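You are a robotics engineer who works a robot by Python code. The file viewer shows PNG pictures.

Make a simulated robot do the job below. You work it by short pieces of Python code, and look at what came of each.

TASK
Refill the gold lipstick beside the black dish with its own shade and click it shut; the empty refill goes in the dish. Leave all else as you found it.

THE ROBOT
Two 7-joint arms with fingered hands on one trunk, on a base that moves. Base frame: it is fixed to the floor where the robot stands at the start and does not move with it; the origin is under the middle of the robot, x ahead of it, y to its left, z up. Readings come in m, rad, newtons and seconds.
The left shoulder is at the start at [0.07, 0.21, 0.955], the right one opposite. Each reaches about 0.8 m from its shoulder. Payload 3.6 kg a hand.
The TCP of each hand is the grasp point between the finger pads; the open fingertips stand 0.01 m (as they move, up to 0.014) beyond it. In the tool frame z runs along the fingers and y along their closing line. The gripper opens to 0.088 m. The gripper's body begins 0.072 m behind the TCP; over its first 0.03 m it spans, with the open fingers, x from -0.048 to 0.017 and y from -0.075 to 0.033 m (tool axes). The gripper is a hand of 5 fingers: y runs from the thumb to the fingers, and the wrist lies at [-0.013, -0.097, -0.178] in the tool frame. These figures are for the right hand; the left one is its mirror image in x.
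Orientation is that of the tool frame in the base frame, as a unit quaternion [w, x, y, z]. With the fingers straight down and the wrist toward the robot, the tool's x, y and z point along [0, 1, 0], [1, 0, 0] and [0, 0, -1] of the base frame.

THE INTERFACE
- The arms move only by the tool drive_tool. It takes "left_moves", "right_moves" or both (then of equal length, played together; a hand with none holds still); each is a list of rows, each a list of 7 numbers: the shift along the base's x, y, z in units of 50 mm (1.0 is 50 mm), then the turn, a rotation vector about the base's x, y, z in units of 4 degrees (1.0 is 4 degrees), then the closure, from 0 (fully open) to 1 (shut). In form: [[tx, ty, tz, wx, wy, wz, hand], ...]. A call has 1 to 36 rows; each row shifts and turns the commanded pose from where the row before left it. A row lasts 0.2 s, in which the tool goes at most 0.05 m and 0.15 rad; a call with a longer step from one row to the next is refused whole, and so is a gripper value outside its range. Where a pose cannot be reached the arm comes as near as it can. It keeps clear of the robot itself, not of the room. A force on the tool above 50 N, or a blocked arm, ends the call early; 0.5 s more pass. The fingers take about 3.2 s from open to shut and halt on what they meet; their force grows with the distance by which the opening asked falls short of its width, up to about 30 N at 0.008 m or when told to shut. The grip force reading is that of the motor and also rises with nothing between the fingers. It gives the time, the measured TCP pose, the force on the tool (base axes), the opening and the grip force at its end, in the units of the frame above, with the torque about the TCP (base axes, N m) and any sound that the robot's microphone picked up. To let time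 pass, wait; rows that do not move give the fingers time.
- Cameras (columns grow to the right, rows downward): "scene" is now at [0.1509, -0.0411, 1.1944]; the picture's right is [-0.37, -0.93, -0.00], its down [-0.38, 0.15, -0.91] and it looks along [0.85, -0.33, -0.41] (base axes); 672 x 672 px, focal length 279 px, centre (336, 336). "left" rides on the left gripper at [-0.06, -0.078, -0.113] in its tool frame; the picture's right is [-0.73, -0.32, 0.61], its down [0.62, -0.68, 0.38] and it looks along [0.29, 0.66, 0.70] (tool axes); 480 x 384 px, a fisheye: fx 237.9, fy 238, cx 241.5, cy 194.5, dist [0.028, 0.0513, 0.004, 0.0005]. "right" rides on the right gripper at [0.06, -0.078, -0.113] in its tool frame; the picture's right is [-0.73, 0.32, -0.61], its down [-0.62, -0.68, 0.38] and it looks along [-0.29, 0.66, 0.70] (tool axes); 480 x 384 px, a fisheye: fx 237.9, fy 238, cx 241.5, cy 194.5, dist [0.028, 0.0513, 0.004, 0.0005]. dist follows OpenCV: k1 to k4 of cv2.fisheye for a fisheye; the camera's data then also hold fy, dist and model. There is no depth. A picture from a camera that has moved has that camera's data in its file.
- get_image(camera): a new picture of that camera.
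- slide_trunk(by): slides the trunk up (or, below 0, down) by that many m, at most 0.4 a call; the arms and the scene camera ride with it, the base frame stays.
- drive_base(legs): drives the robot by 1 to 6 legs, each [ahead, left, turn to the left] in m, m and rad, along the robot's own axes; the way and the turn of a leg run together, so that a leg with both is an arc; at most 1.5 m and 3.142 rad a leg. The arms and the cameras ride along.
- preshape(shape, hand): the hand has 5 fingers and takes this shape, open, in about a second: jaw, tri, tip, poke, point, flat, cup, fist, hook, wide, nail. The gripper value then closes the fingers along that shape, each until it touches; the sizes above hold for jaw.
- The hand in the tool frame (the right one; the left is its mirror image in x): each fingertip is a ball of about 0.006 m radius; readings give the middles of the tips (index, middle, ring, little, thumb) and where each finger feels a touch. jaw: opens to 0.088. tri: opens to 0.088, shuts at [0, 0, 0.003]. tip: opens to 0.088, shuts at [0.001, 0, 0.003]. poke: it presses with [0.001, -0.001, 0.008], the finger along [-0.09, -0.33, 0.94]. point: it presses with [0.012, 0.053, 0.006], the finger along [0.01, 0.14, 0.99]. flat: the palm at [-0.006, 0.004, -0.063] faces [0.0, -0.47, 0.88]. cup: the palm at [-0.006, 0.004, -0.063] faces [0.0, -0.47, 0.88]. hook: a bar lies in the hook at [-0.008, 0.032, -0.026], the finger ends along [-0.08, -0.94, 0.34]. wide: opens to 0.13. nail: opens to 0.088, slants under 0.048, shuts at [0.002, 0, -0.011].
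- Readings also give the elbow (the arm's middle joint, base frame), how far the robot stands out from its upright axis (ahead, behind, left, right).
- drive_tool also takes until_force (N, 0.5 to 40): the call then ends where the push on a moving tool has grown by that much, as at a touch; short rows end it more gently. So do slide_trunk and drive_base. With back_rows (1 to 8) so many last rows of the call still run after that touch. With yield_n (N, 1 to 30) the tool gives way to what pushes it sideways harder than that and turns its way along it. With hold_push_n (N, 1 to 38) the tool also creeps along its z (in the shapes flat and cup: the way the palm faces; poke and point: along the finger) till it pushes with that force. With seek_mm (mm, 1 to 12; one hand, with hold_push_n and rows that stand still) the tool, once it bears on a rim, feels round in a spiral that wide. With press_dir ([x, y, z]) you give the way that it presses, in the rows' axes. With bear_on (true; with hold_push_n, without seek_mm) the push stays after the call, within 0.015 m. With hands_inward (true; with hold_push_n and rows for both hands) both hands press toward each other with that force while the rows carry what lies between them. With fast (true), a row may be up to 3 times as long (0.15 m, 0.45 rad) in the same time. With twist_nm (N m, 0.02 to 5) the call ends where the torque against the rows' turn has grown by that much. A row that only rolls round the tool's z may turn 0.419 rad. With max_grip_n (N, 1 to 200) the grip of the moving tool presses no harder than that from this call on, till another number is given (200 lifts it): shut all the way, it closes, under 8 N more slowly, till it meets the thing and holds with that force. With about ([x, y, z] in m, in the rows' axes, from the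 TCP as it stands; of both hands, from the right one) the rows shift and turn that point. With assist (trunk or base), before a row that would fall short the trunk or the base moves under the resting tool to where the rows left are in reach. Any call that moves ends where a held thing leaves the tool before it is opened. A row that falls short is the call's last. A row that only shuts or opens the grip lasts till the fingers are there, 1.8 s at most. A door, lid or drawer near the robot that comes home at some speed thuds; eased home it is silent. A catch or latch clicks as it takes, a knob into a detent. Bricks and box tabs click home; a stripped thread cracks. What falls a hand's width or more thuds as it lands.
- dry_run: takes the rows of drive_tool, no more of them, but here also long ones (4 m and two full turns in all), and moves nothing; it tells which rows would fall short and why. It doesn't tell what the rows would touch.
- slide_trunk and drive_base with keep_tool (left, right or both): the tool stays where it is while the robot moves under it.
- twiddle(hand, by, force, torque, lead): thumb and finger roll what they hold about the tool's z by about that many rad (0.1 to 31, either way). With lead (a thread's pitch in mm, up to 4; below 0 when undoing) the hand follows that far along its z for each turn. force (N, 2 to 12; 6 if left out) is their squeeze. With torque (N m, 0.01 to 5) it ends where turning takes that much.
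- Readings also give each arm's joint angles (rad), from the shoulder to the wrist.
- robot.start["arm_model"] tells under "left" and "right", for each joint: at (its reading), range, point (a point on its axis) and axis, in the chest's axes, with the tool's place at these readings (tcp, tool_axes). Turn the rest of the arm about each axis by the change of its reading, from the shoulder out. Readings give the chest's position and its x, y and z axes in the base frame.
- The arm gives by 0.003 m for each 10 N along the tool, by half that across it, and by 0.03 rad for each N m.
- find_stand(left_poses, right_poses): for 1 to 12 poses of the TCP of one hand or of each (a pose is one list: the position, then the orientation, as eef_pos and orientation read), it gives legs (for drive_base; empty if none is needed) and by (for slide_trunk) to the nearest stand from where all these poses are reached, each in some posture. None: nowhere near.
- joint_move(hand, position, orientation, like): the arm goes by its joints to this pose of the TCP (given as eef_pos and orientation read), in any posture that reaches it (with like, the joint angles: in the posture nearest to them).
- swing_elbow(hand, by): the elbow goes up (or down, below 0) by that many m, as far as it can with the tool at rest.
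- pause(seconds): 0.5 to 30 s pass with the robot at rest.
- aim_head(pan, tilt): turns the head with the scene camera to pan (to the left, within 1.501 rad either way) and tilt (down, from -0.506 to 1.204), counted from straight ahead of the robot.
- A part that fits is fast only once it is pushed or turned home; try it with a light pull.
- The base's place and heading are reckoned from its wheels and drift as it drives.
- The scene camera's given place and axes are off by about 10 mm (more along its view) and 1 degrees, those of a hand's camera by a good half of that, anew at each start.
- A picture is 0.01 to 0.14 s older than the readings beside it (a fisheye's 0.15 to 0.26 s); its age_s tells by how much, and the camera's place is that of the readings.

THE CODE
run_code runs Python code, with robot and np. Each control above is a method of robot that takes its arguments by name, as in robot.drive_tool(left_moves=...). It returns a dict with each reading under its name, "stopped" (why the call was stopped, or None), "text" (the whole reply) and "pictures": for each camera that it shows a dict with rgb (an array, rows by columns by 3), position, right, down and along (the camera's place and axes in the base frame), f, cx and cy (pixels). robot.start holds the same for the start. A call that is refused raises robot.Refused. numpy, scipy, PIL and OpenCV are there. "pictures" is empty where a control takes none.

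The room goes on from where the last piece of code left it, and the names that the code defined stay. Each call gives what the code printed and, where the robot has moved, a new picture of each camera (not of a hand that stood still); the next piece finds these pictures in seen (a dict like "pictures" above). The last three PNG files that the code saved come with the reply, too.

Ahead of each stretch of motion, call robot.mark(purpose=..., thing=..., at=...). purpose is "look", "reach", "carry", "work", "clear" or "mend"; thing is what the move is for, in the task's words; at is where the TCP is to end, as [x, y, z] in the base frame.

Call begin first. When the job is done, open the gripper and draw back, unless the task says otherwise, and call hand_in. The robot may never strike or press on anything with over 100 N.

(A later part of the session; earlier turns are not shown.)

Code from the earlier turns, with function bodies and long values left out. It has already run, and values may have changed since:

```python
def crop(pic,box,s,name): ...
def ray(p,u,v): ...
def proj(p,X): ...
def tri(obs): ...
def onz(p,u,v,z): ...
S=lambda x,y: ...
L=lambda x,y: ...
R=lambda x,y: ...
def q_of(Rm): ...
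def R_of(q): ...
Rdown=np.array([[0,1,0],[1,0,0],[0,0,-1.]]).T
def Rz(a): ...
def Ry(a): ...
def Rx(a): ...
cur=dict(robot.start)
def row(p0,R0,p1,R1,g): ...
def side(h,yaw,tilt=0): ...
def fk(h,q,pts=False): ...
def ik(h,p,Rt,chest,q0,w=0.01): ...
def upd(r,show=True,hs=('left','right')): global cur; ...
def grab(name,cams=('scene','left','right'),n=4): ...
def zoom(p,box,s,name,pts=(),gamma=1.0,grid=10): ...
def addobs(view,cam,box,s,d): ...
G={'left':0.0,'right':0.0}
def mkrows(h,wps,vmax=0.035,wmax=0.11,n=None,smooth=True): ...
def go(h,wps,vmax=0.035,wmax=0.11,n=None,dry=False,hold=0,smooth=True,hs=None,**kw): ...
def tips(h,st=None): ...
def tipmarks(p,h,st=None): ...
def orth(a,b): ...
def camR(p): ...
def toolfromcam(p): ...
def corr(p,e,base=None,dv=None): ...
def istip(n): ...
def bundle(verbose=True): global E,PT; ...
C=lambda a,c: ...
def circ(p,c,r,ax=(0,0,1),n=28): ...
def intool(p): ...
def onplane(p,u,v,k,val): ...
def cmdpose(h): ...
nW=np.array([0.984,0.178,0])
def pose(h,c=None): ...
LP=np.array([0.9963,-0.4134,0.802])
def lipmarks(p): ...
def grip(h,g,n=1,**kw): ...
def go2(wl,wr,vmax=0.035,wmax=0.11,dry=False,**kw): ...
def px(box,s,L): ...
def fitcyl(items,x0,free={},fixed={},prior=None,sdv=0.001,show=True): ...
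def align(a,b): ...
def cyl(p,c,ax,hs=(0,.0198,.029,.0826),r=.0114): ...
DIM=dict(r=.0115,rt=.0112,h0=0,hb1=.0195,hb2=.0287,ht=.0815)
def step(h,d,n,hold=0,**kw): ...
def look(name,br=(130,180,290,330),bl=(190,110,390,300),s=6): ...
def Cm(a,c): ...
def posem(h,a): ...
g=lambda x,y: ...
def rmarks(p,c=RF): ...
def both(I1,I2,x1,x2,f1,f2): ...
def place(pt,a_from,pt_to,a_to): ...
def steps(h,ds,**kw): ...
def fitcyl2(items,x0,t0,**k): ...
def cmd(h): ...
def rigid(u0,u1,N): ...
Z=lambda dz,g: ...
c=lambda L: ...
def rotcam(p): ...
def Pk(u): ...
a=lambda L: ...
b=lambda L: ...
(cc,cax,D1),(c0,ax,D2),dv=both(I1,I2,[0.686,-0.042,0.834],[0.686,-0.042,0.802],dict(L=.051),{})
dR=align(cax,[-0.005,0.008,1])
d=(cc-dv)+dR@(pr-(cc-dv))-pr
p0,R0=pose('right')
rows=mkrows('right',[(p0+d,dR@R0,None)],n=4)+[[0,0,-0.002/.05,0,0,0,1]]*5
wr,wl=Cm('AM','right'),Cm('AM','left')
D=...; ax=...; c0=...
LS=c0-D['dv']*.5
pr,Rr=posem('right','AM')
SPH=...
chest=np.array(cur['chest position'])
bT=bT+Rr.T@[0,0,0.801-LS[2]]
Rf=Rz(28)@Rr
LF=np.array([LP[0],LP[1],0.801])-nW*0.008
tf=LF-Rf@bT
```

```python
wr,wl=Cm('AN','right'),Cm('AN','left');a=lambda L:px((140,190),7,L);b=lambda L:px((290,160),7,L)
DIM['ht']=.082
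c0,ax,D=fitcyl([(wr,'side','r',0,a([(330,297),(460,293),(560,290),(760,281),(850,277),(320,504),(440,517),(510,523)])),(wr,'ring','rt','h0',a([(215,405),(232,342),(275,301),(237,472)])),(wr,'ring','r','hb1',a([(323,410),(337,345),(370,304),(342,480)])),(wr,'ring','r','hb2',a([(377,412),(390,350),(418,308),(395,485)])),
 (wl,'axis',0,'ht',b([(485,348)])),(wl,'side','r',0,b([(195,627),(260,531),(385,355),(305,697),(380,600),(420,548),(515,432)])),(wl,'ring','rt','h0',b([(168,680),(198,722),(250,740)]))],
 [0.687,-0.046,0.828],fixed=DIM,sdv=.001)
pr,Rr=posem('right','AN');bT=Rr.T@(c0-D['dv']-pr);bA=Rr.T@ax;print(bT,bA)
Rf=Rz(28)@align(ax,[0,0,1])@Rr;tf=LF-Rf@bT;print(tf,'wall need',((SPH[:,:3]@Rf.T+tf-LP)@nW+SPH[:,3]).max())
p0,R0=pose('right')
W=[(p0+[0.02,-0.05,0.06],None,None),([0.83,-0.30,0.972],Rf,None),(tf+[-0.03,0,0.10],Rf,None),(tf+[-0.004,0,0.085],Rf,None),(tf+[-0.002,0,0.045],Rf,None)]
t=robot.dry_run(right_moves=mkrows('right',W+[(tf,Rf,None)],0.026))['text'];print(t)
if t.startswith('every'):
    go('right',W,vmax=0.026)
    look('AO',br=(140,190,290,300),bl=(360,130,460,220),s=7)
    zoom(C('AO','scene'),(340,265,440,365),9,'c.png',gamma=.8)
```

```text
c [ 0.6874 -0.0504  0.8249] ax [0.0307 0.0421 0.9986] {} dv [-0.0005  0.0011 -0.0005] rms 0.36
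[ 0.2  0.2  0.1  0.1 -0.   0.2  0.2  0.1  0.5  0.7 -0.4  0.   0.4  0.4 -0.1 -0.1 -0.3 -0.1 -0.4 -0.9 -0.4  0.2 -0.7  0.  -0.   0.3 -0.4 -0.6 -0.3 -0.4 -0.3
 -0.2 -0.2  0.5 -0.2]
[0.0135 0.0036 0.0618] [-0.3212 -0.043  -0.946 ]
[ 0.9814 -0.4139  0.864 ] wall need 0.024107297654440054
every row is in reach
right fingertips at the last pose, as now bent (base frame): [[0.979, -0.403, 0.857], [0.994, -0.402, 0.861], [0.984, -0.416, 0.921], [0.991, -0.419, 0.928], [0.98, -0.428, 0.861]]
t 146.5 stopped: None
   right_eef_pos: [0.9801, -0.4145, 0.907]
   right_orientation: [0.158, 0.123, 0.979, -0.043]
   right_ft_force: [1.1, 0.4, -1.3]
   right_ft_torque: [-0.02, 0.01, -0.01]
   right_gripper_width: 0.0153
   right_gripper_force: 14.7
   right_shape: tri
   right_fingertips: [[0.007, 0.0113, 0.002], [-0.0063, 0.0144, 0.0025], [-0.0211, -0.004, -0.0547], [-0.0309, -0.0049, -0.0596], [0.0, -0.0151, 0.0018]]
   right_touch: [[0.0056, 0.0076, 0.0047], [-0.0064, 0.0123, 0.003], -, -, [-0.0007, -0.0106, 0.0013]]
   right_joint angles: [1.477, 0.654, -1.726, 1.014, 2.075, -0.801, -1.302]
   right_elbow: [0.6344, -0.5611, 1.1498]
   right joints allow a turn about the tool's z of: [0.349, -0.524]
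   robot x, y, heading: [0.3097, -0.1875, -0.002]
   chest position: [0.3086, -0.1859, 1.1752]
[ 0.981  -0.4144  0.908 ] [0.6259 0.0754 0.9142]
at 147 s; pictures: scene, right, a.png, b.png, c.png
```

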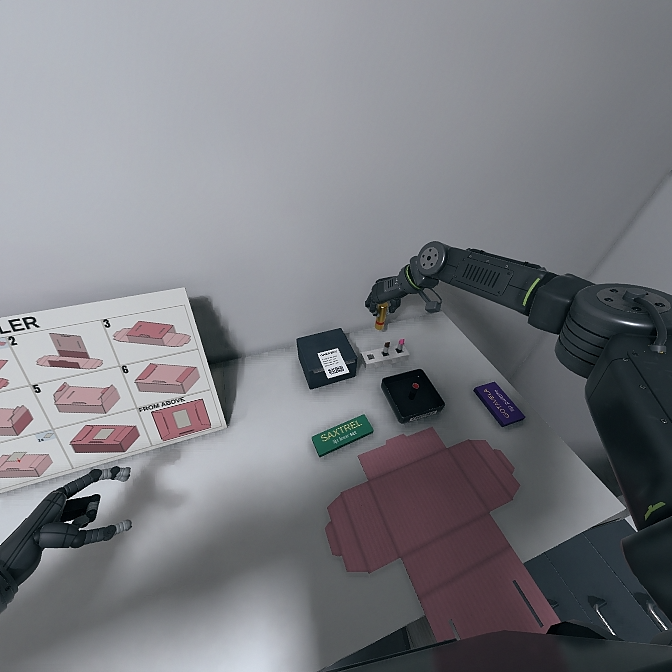

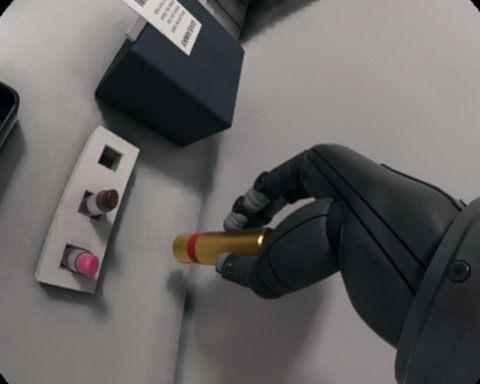

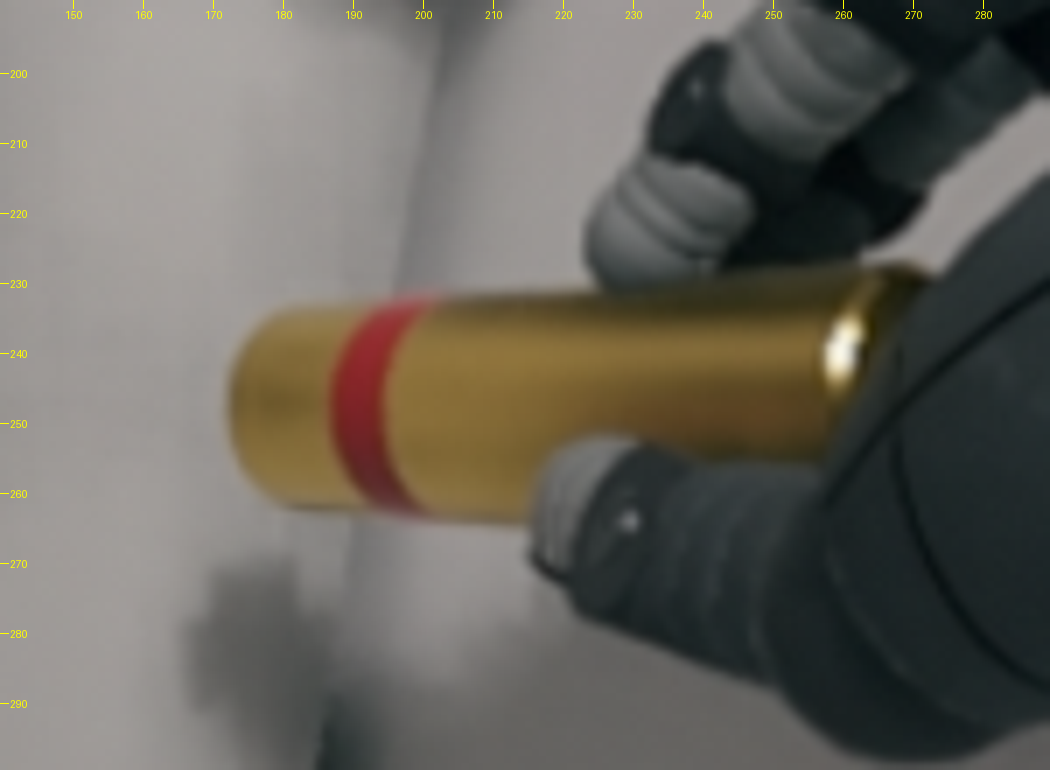

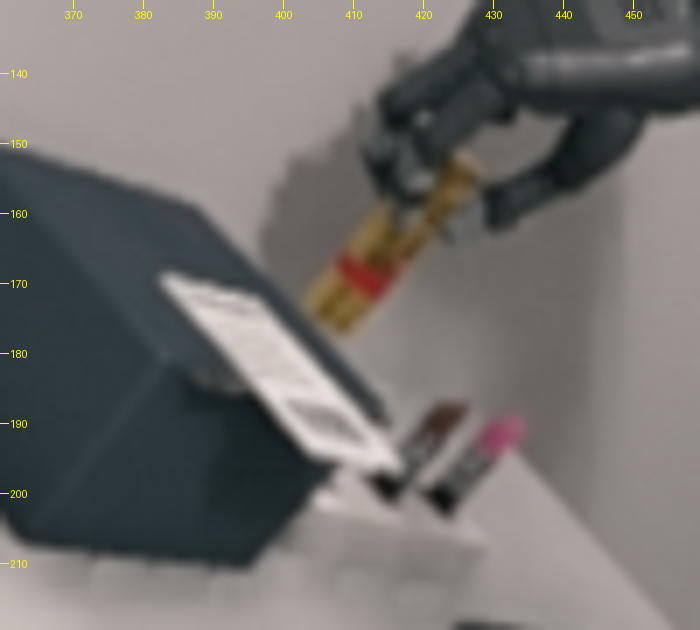

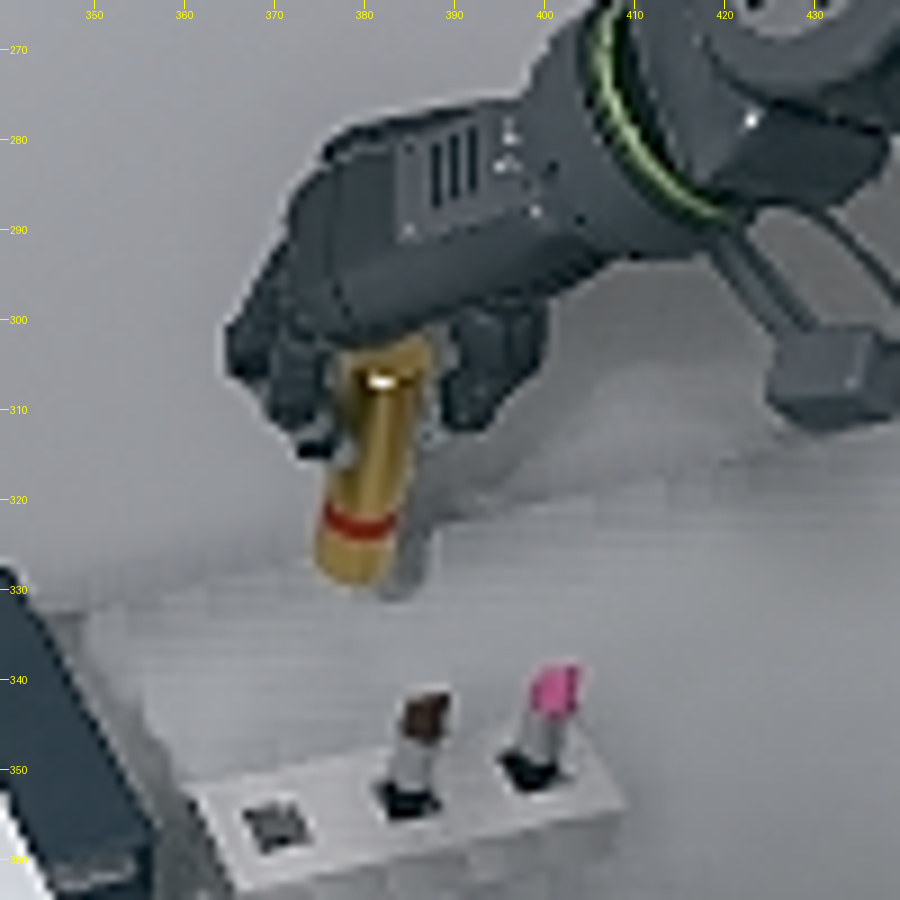

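```python
steps('right',[[0.0005,0,-0.003]]+[[0.0004,0,-0.005]]*7+[[0,0,-0.002]]*6,until_force=3)
look('AP',br=(140,190,290,300),bl=(360,130,460,220),s=7)
ap=Cm('AP','right');pr,Rr=posem('right','AP');bb=pr+Rr@bT;print(bb)
bb=onz(ap,*px((140,190),7,[(312,408)])[0],0.801);print(bb)
zoom(ap,(140,190,290,300),7,'a.png',cyl(ap,bb,[0,0,1],hs=(0,.082)),gamma=.8)
sp=C('AP','scene');zoom(sp,(340,275,440,375),9,'c.png',cyl(sp,bb,[0,0,1],hs=(0,.082)),gamma=.8)
```

```text
t 150.1 stopped: stopped in row 14 (right hand): the force on the tool changed by as much as was asked; the commanded pose now lies on the row's line, as far along as the tool got
   left_eef_pos: [0.6268, 0.0751, 0.9138]
   left_orientation: [0.396, 0.501, 0.717, -0.28]
   left_ft_force: [-1.3, 0.1, 0.6]
   left_ft_torque: [0.01, 0.0, -0.01]
   left_gripper_width: 0.0598
   left_gripper_force: 0.1
   left_shape: tri
   left_fingertips: [[-0.0081, 0.0362, 0.0029], [0.007, 0.0359, 0.0045], [0.0211, -0.0064, -0.0459], [0.0296, -0.0062, -0.0515], [-0.0003, -0.0372, 0.0021]]
   left_joint angles: [1.299, 1.923, -2.211, 2.431, 1.733, 0.257, 0.456]
   left_elbow: [0.2938, 0.318, 1.1838]
   right_eef_pos: [0.9819, -0.4147, 0.8602]
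   right_orientation: [0.158, 0.123, 0.979, -0.043]
   right_ft_force: [-0.2, -0.8, 1.2]
   right_ft_torque: [-0.02, 0.04, 0.02]
   right_gripper_width: 0.0146
   right_gripper_force: 15.3
   right_shape: tri
   right_fingertips: [[0.0081, 0.0109, 0.0032], [-0.0086, 0.0151, 0.0026], [-0.0211, -0.004, -0.0547], [-0.0309, -0.0049, -0.0596], [0.0003, -0.0142, 0.0014]]
   right_touch: [[0.0049, 0.007, 0.0045], [-0.0076, 0.0128, 0.0027], -, -, [-0.0014, -0.0093, 0.0013]]
   right_joint angles: [1.365, 0.599, -1.674, 0.901, 2.084, -0.775, -1.398]
   right_elbow: [0.6403, -0.5469, 1.1179]
   right joints allow a turn about the tool's z of: [0.349, -0.349]
   robot x, y, heading: [0.3097, -0.1875, -0.002]
   chest position: [0.3084, -0.186, 1.1752]
   stopped in row 14 (right hand): the force on the tool changed by as much as was asked; the commanded pose now lies on the row's line, as far along as the tool got
[ 0.9832 -0.4138  0.861 ] [0.6259 0.0753 0.9142]
[ 0.9898 -0.4155  0.7985]
[ 0.9913 -0.416   0.801 ]
at 150 s; pictures: scene, right, b.png, a.png, c.png
```

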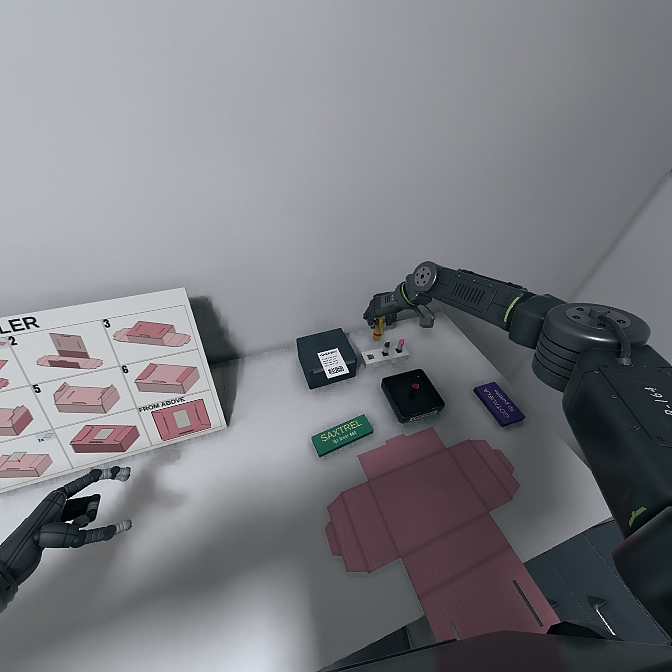

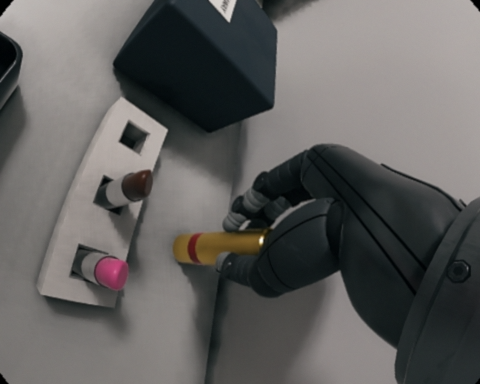

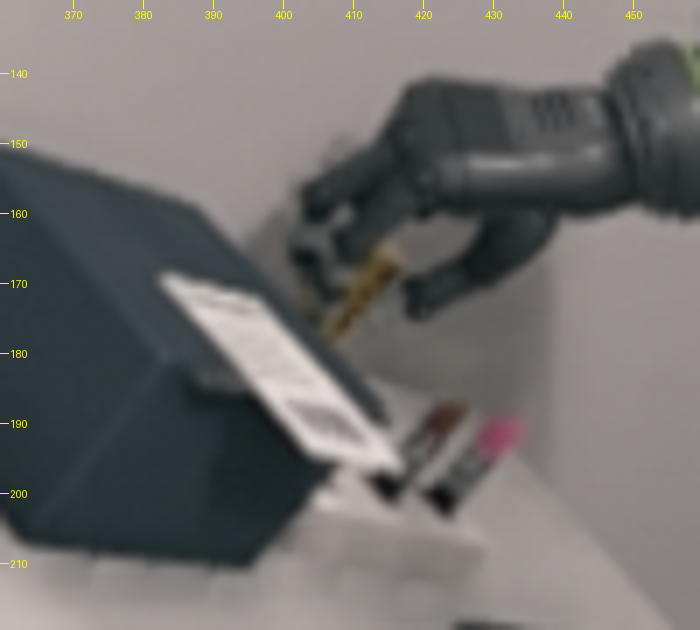

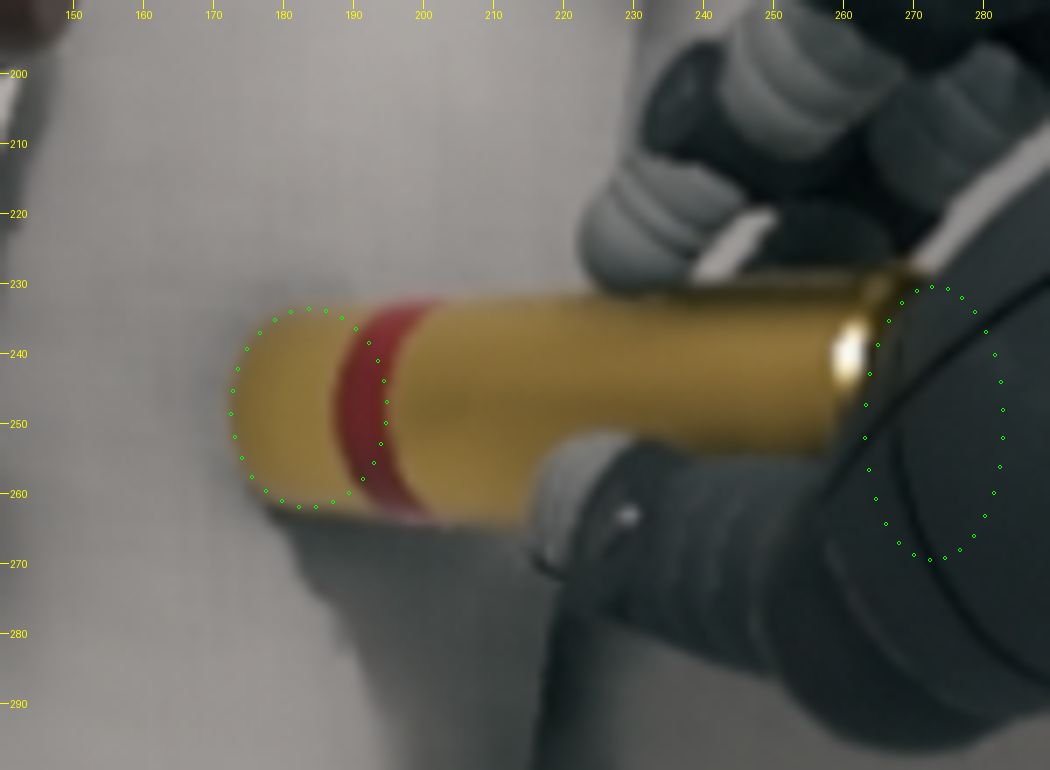

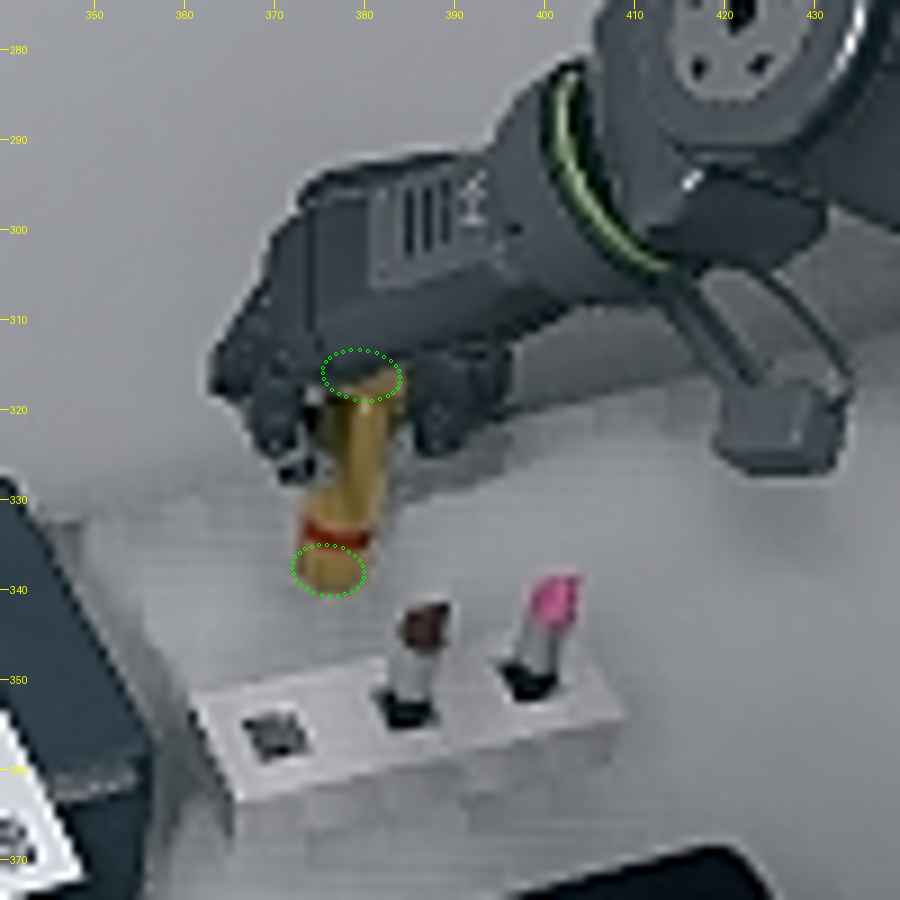

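```python
robot.mark(purpose="clear",thing="gold lipstick",at=[0.80,-0.47,1.0])
r=robot.drive_tool(right_moves=[[0,0,0,0,0,0,0.55]]);G['right']=0.55;upd(r,hs=('right',))
grab('AQ',n=2);zoom(C('AQ','right'),(140,190,290,300),6,'c.png',gamma=.8)
if r['right_gripper_width']>0.033 and 'right_touch' not in r:
    p0,R0=pose('right')
    go('right',[(p0+[-0.002,0,0.025],None,None),(p0+[-0.01,0,0.065],None,None),(p0+[-0.06,-0.01,0.11],None,0.4),([0.80,-0.47,1.0],Rz(25)@Rdown,0.0)],vmax=0.018)
    grab('AR')
    zoom(C('AR','right'),(40,60,300,330),4,'a.png',gamma=.8)
    zoom(C('AR','scene'),(285,300,455,430),6,'b.png',gamma=.8)
```

```text
t 151.9 stopped: None
   right_eef_pos: [0.9821, -0.4141, 0.8602]
   right_orientation: [0.158, 0.123, 0.979, -0.043]
   right_ft_force: [0.2, -0.1, 0.6]
   right_mean force: [0.12, -0.35, 0.62]
   right_ft_torque: [0.0, 0.0, 0.03]
   right_gripper_width: 0.0388
   right_gripper_force: 0.1
   right_shape: tri
   right_fingertips: [[0.0075, 0.0246, 0.0045], [-0.0082, 0.0261, 0.0042], [-0.021, -0.0059, -0.0472], [-0.0312, -0.0073, -0.0529], [0.0002, -0.0266, 0.0028]]
   right_joint angles: [1.363, 0.599, -1.672, 0.899, 2.084, -0.773, -1.4]
   right_elbow: [0.6379, -0.544, 1.1169]
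   right joints allow a turn about the tool's z of: [0.349, -0.349]
   robot x, y, heading: [0.3097, -0.1875, -0.002]
   chest position: [0.3085, -0.1859, 1.1752]
t 156.7 stopped: None
   right_eef_pos: [0.8, -0.4688, 0.9997]
   right_orientation: [0.001, 0.535, 0.845, 0.0]
   right_ft_force: [0.3, 0.0, 0.0]
   right_ft_torque: [0.01, 0.02, -0.02]
   right_gripper_width: 0.0855
   right_gripper_force: 0.0
   right_shape: tri
   right_fingertips: [[0.0073, 0.049, 0.0024], [-0.0069, 0.0497, 0.0036], [-0.021, -0.0059, -0.0472], [-0.0314, -0.007, -0.052], [0.0001, -0.0496, 0.0007]]
   right_joint angles: [1.864, 1.326, -1.897, 2.047, 1.408, -0.88, 0.34]
   right_elbow: [0.4745, -0.6883, 1.1966]
   right joints allow a turn about the tool's z of: [1.745, -1.571]
   robot x, y, heading: [0.3097, -0.1875, -0.002]
   chest position: [0.3084, -0.1855, 1.1759]
at 157 s; pictures: scene, right, c.png, a.png, b.png
```

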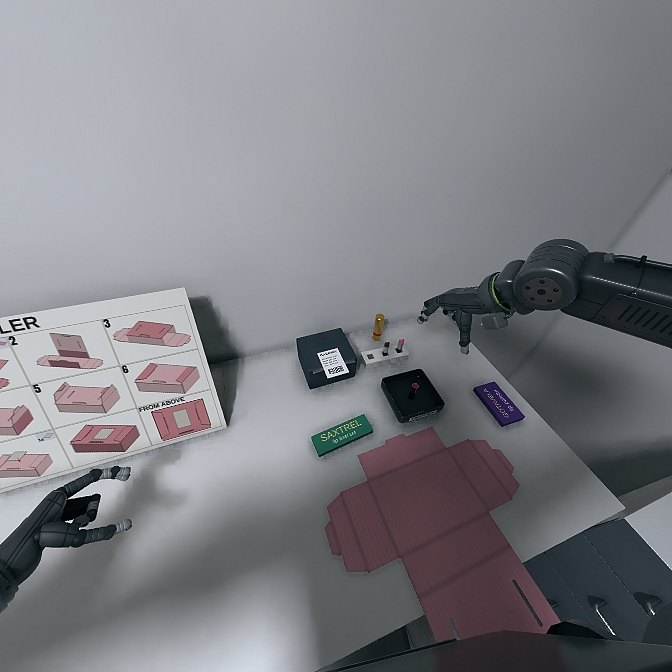

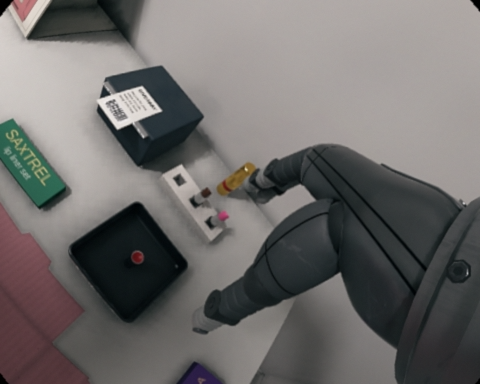

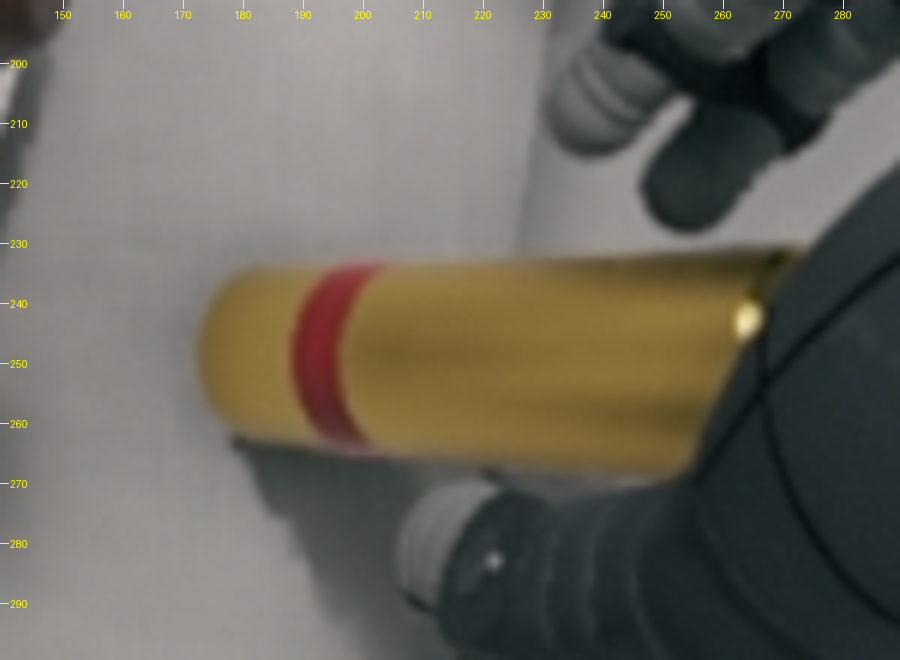

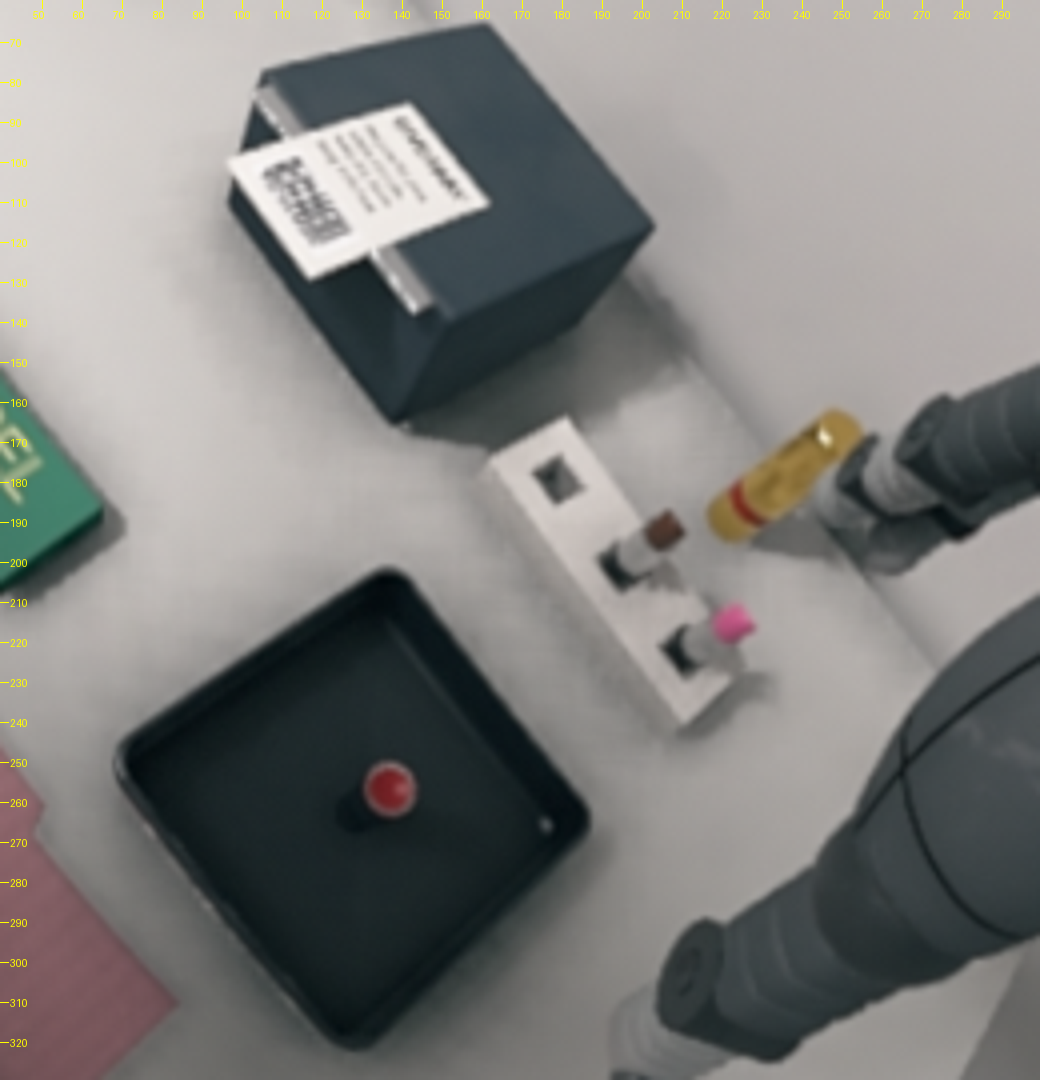

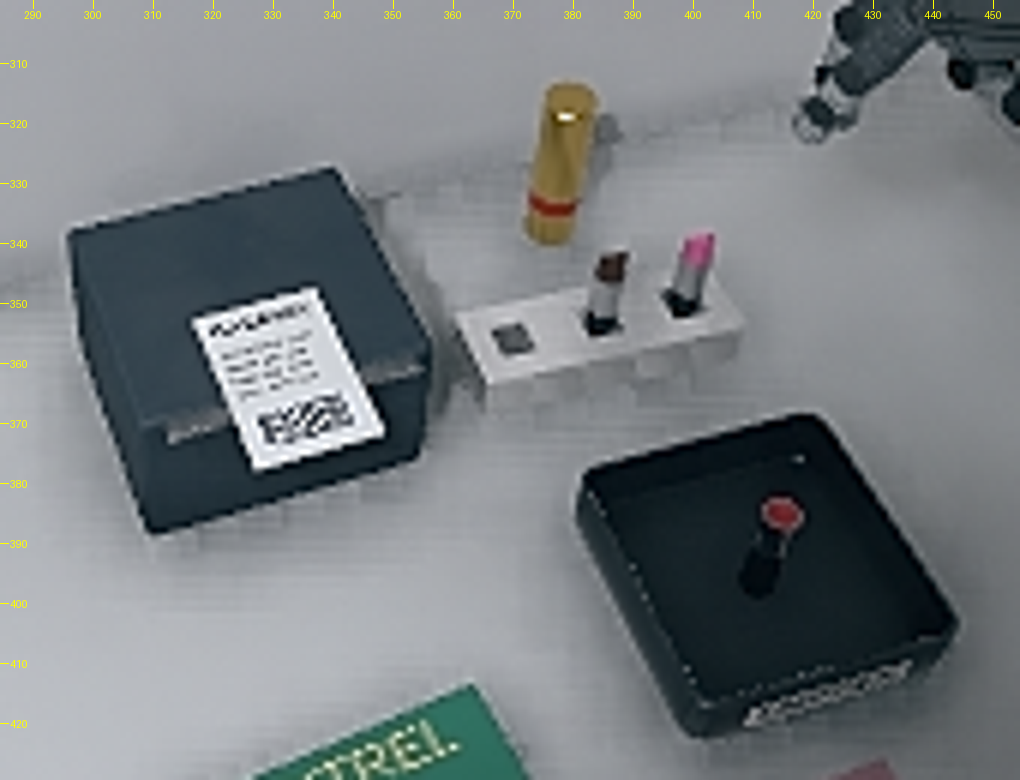

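Request:
hand_in()

```text
Handed in.
```

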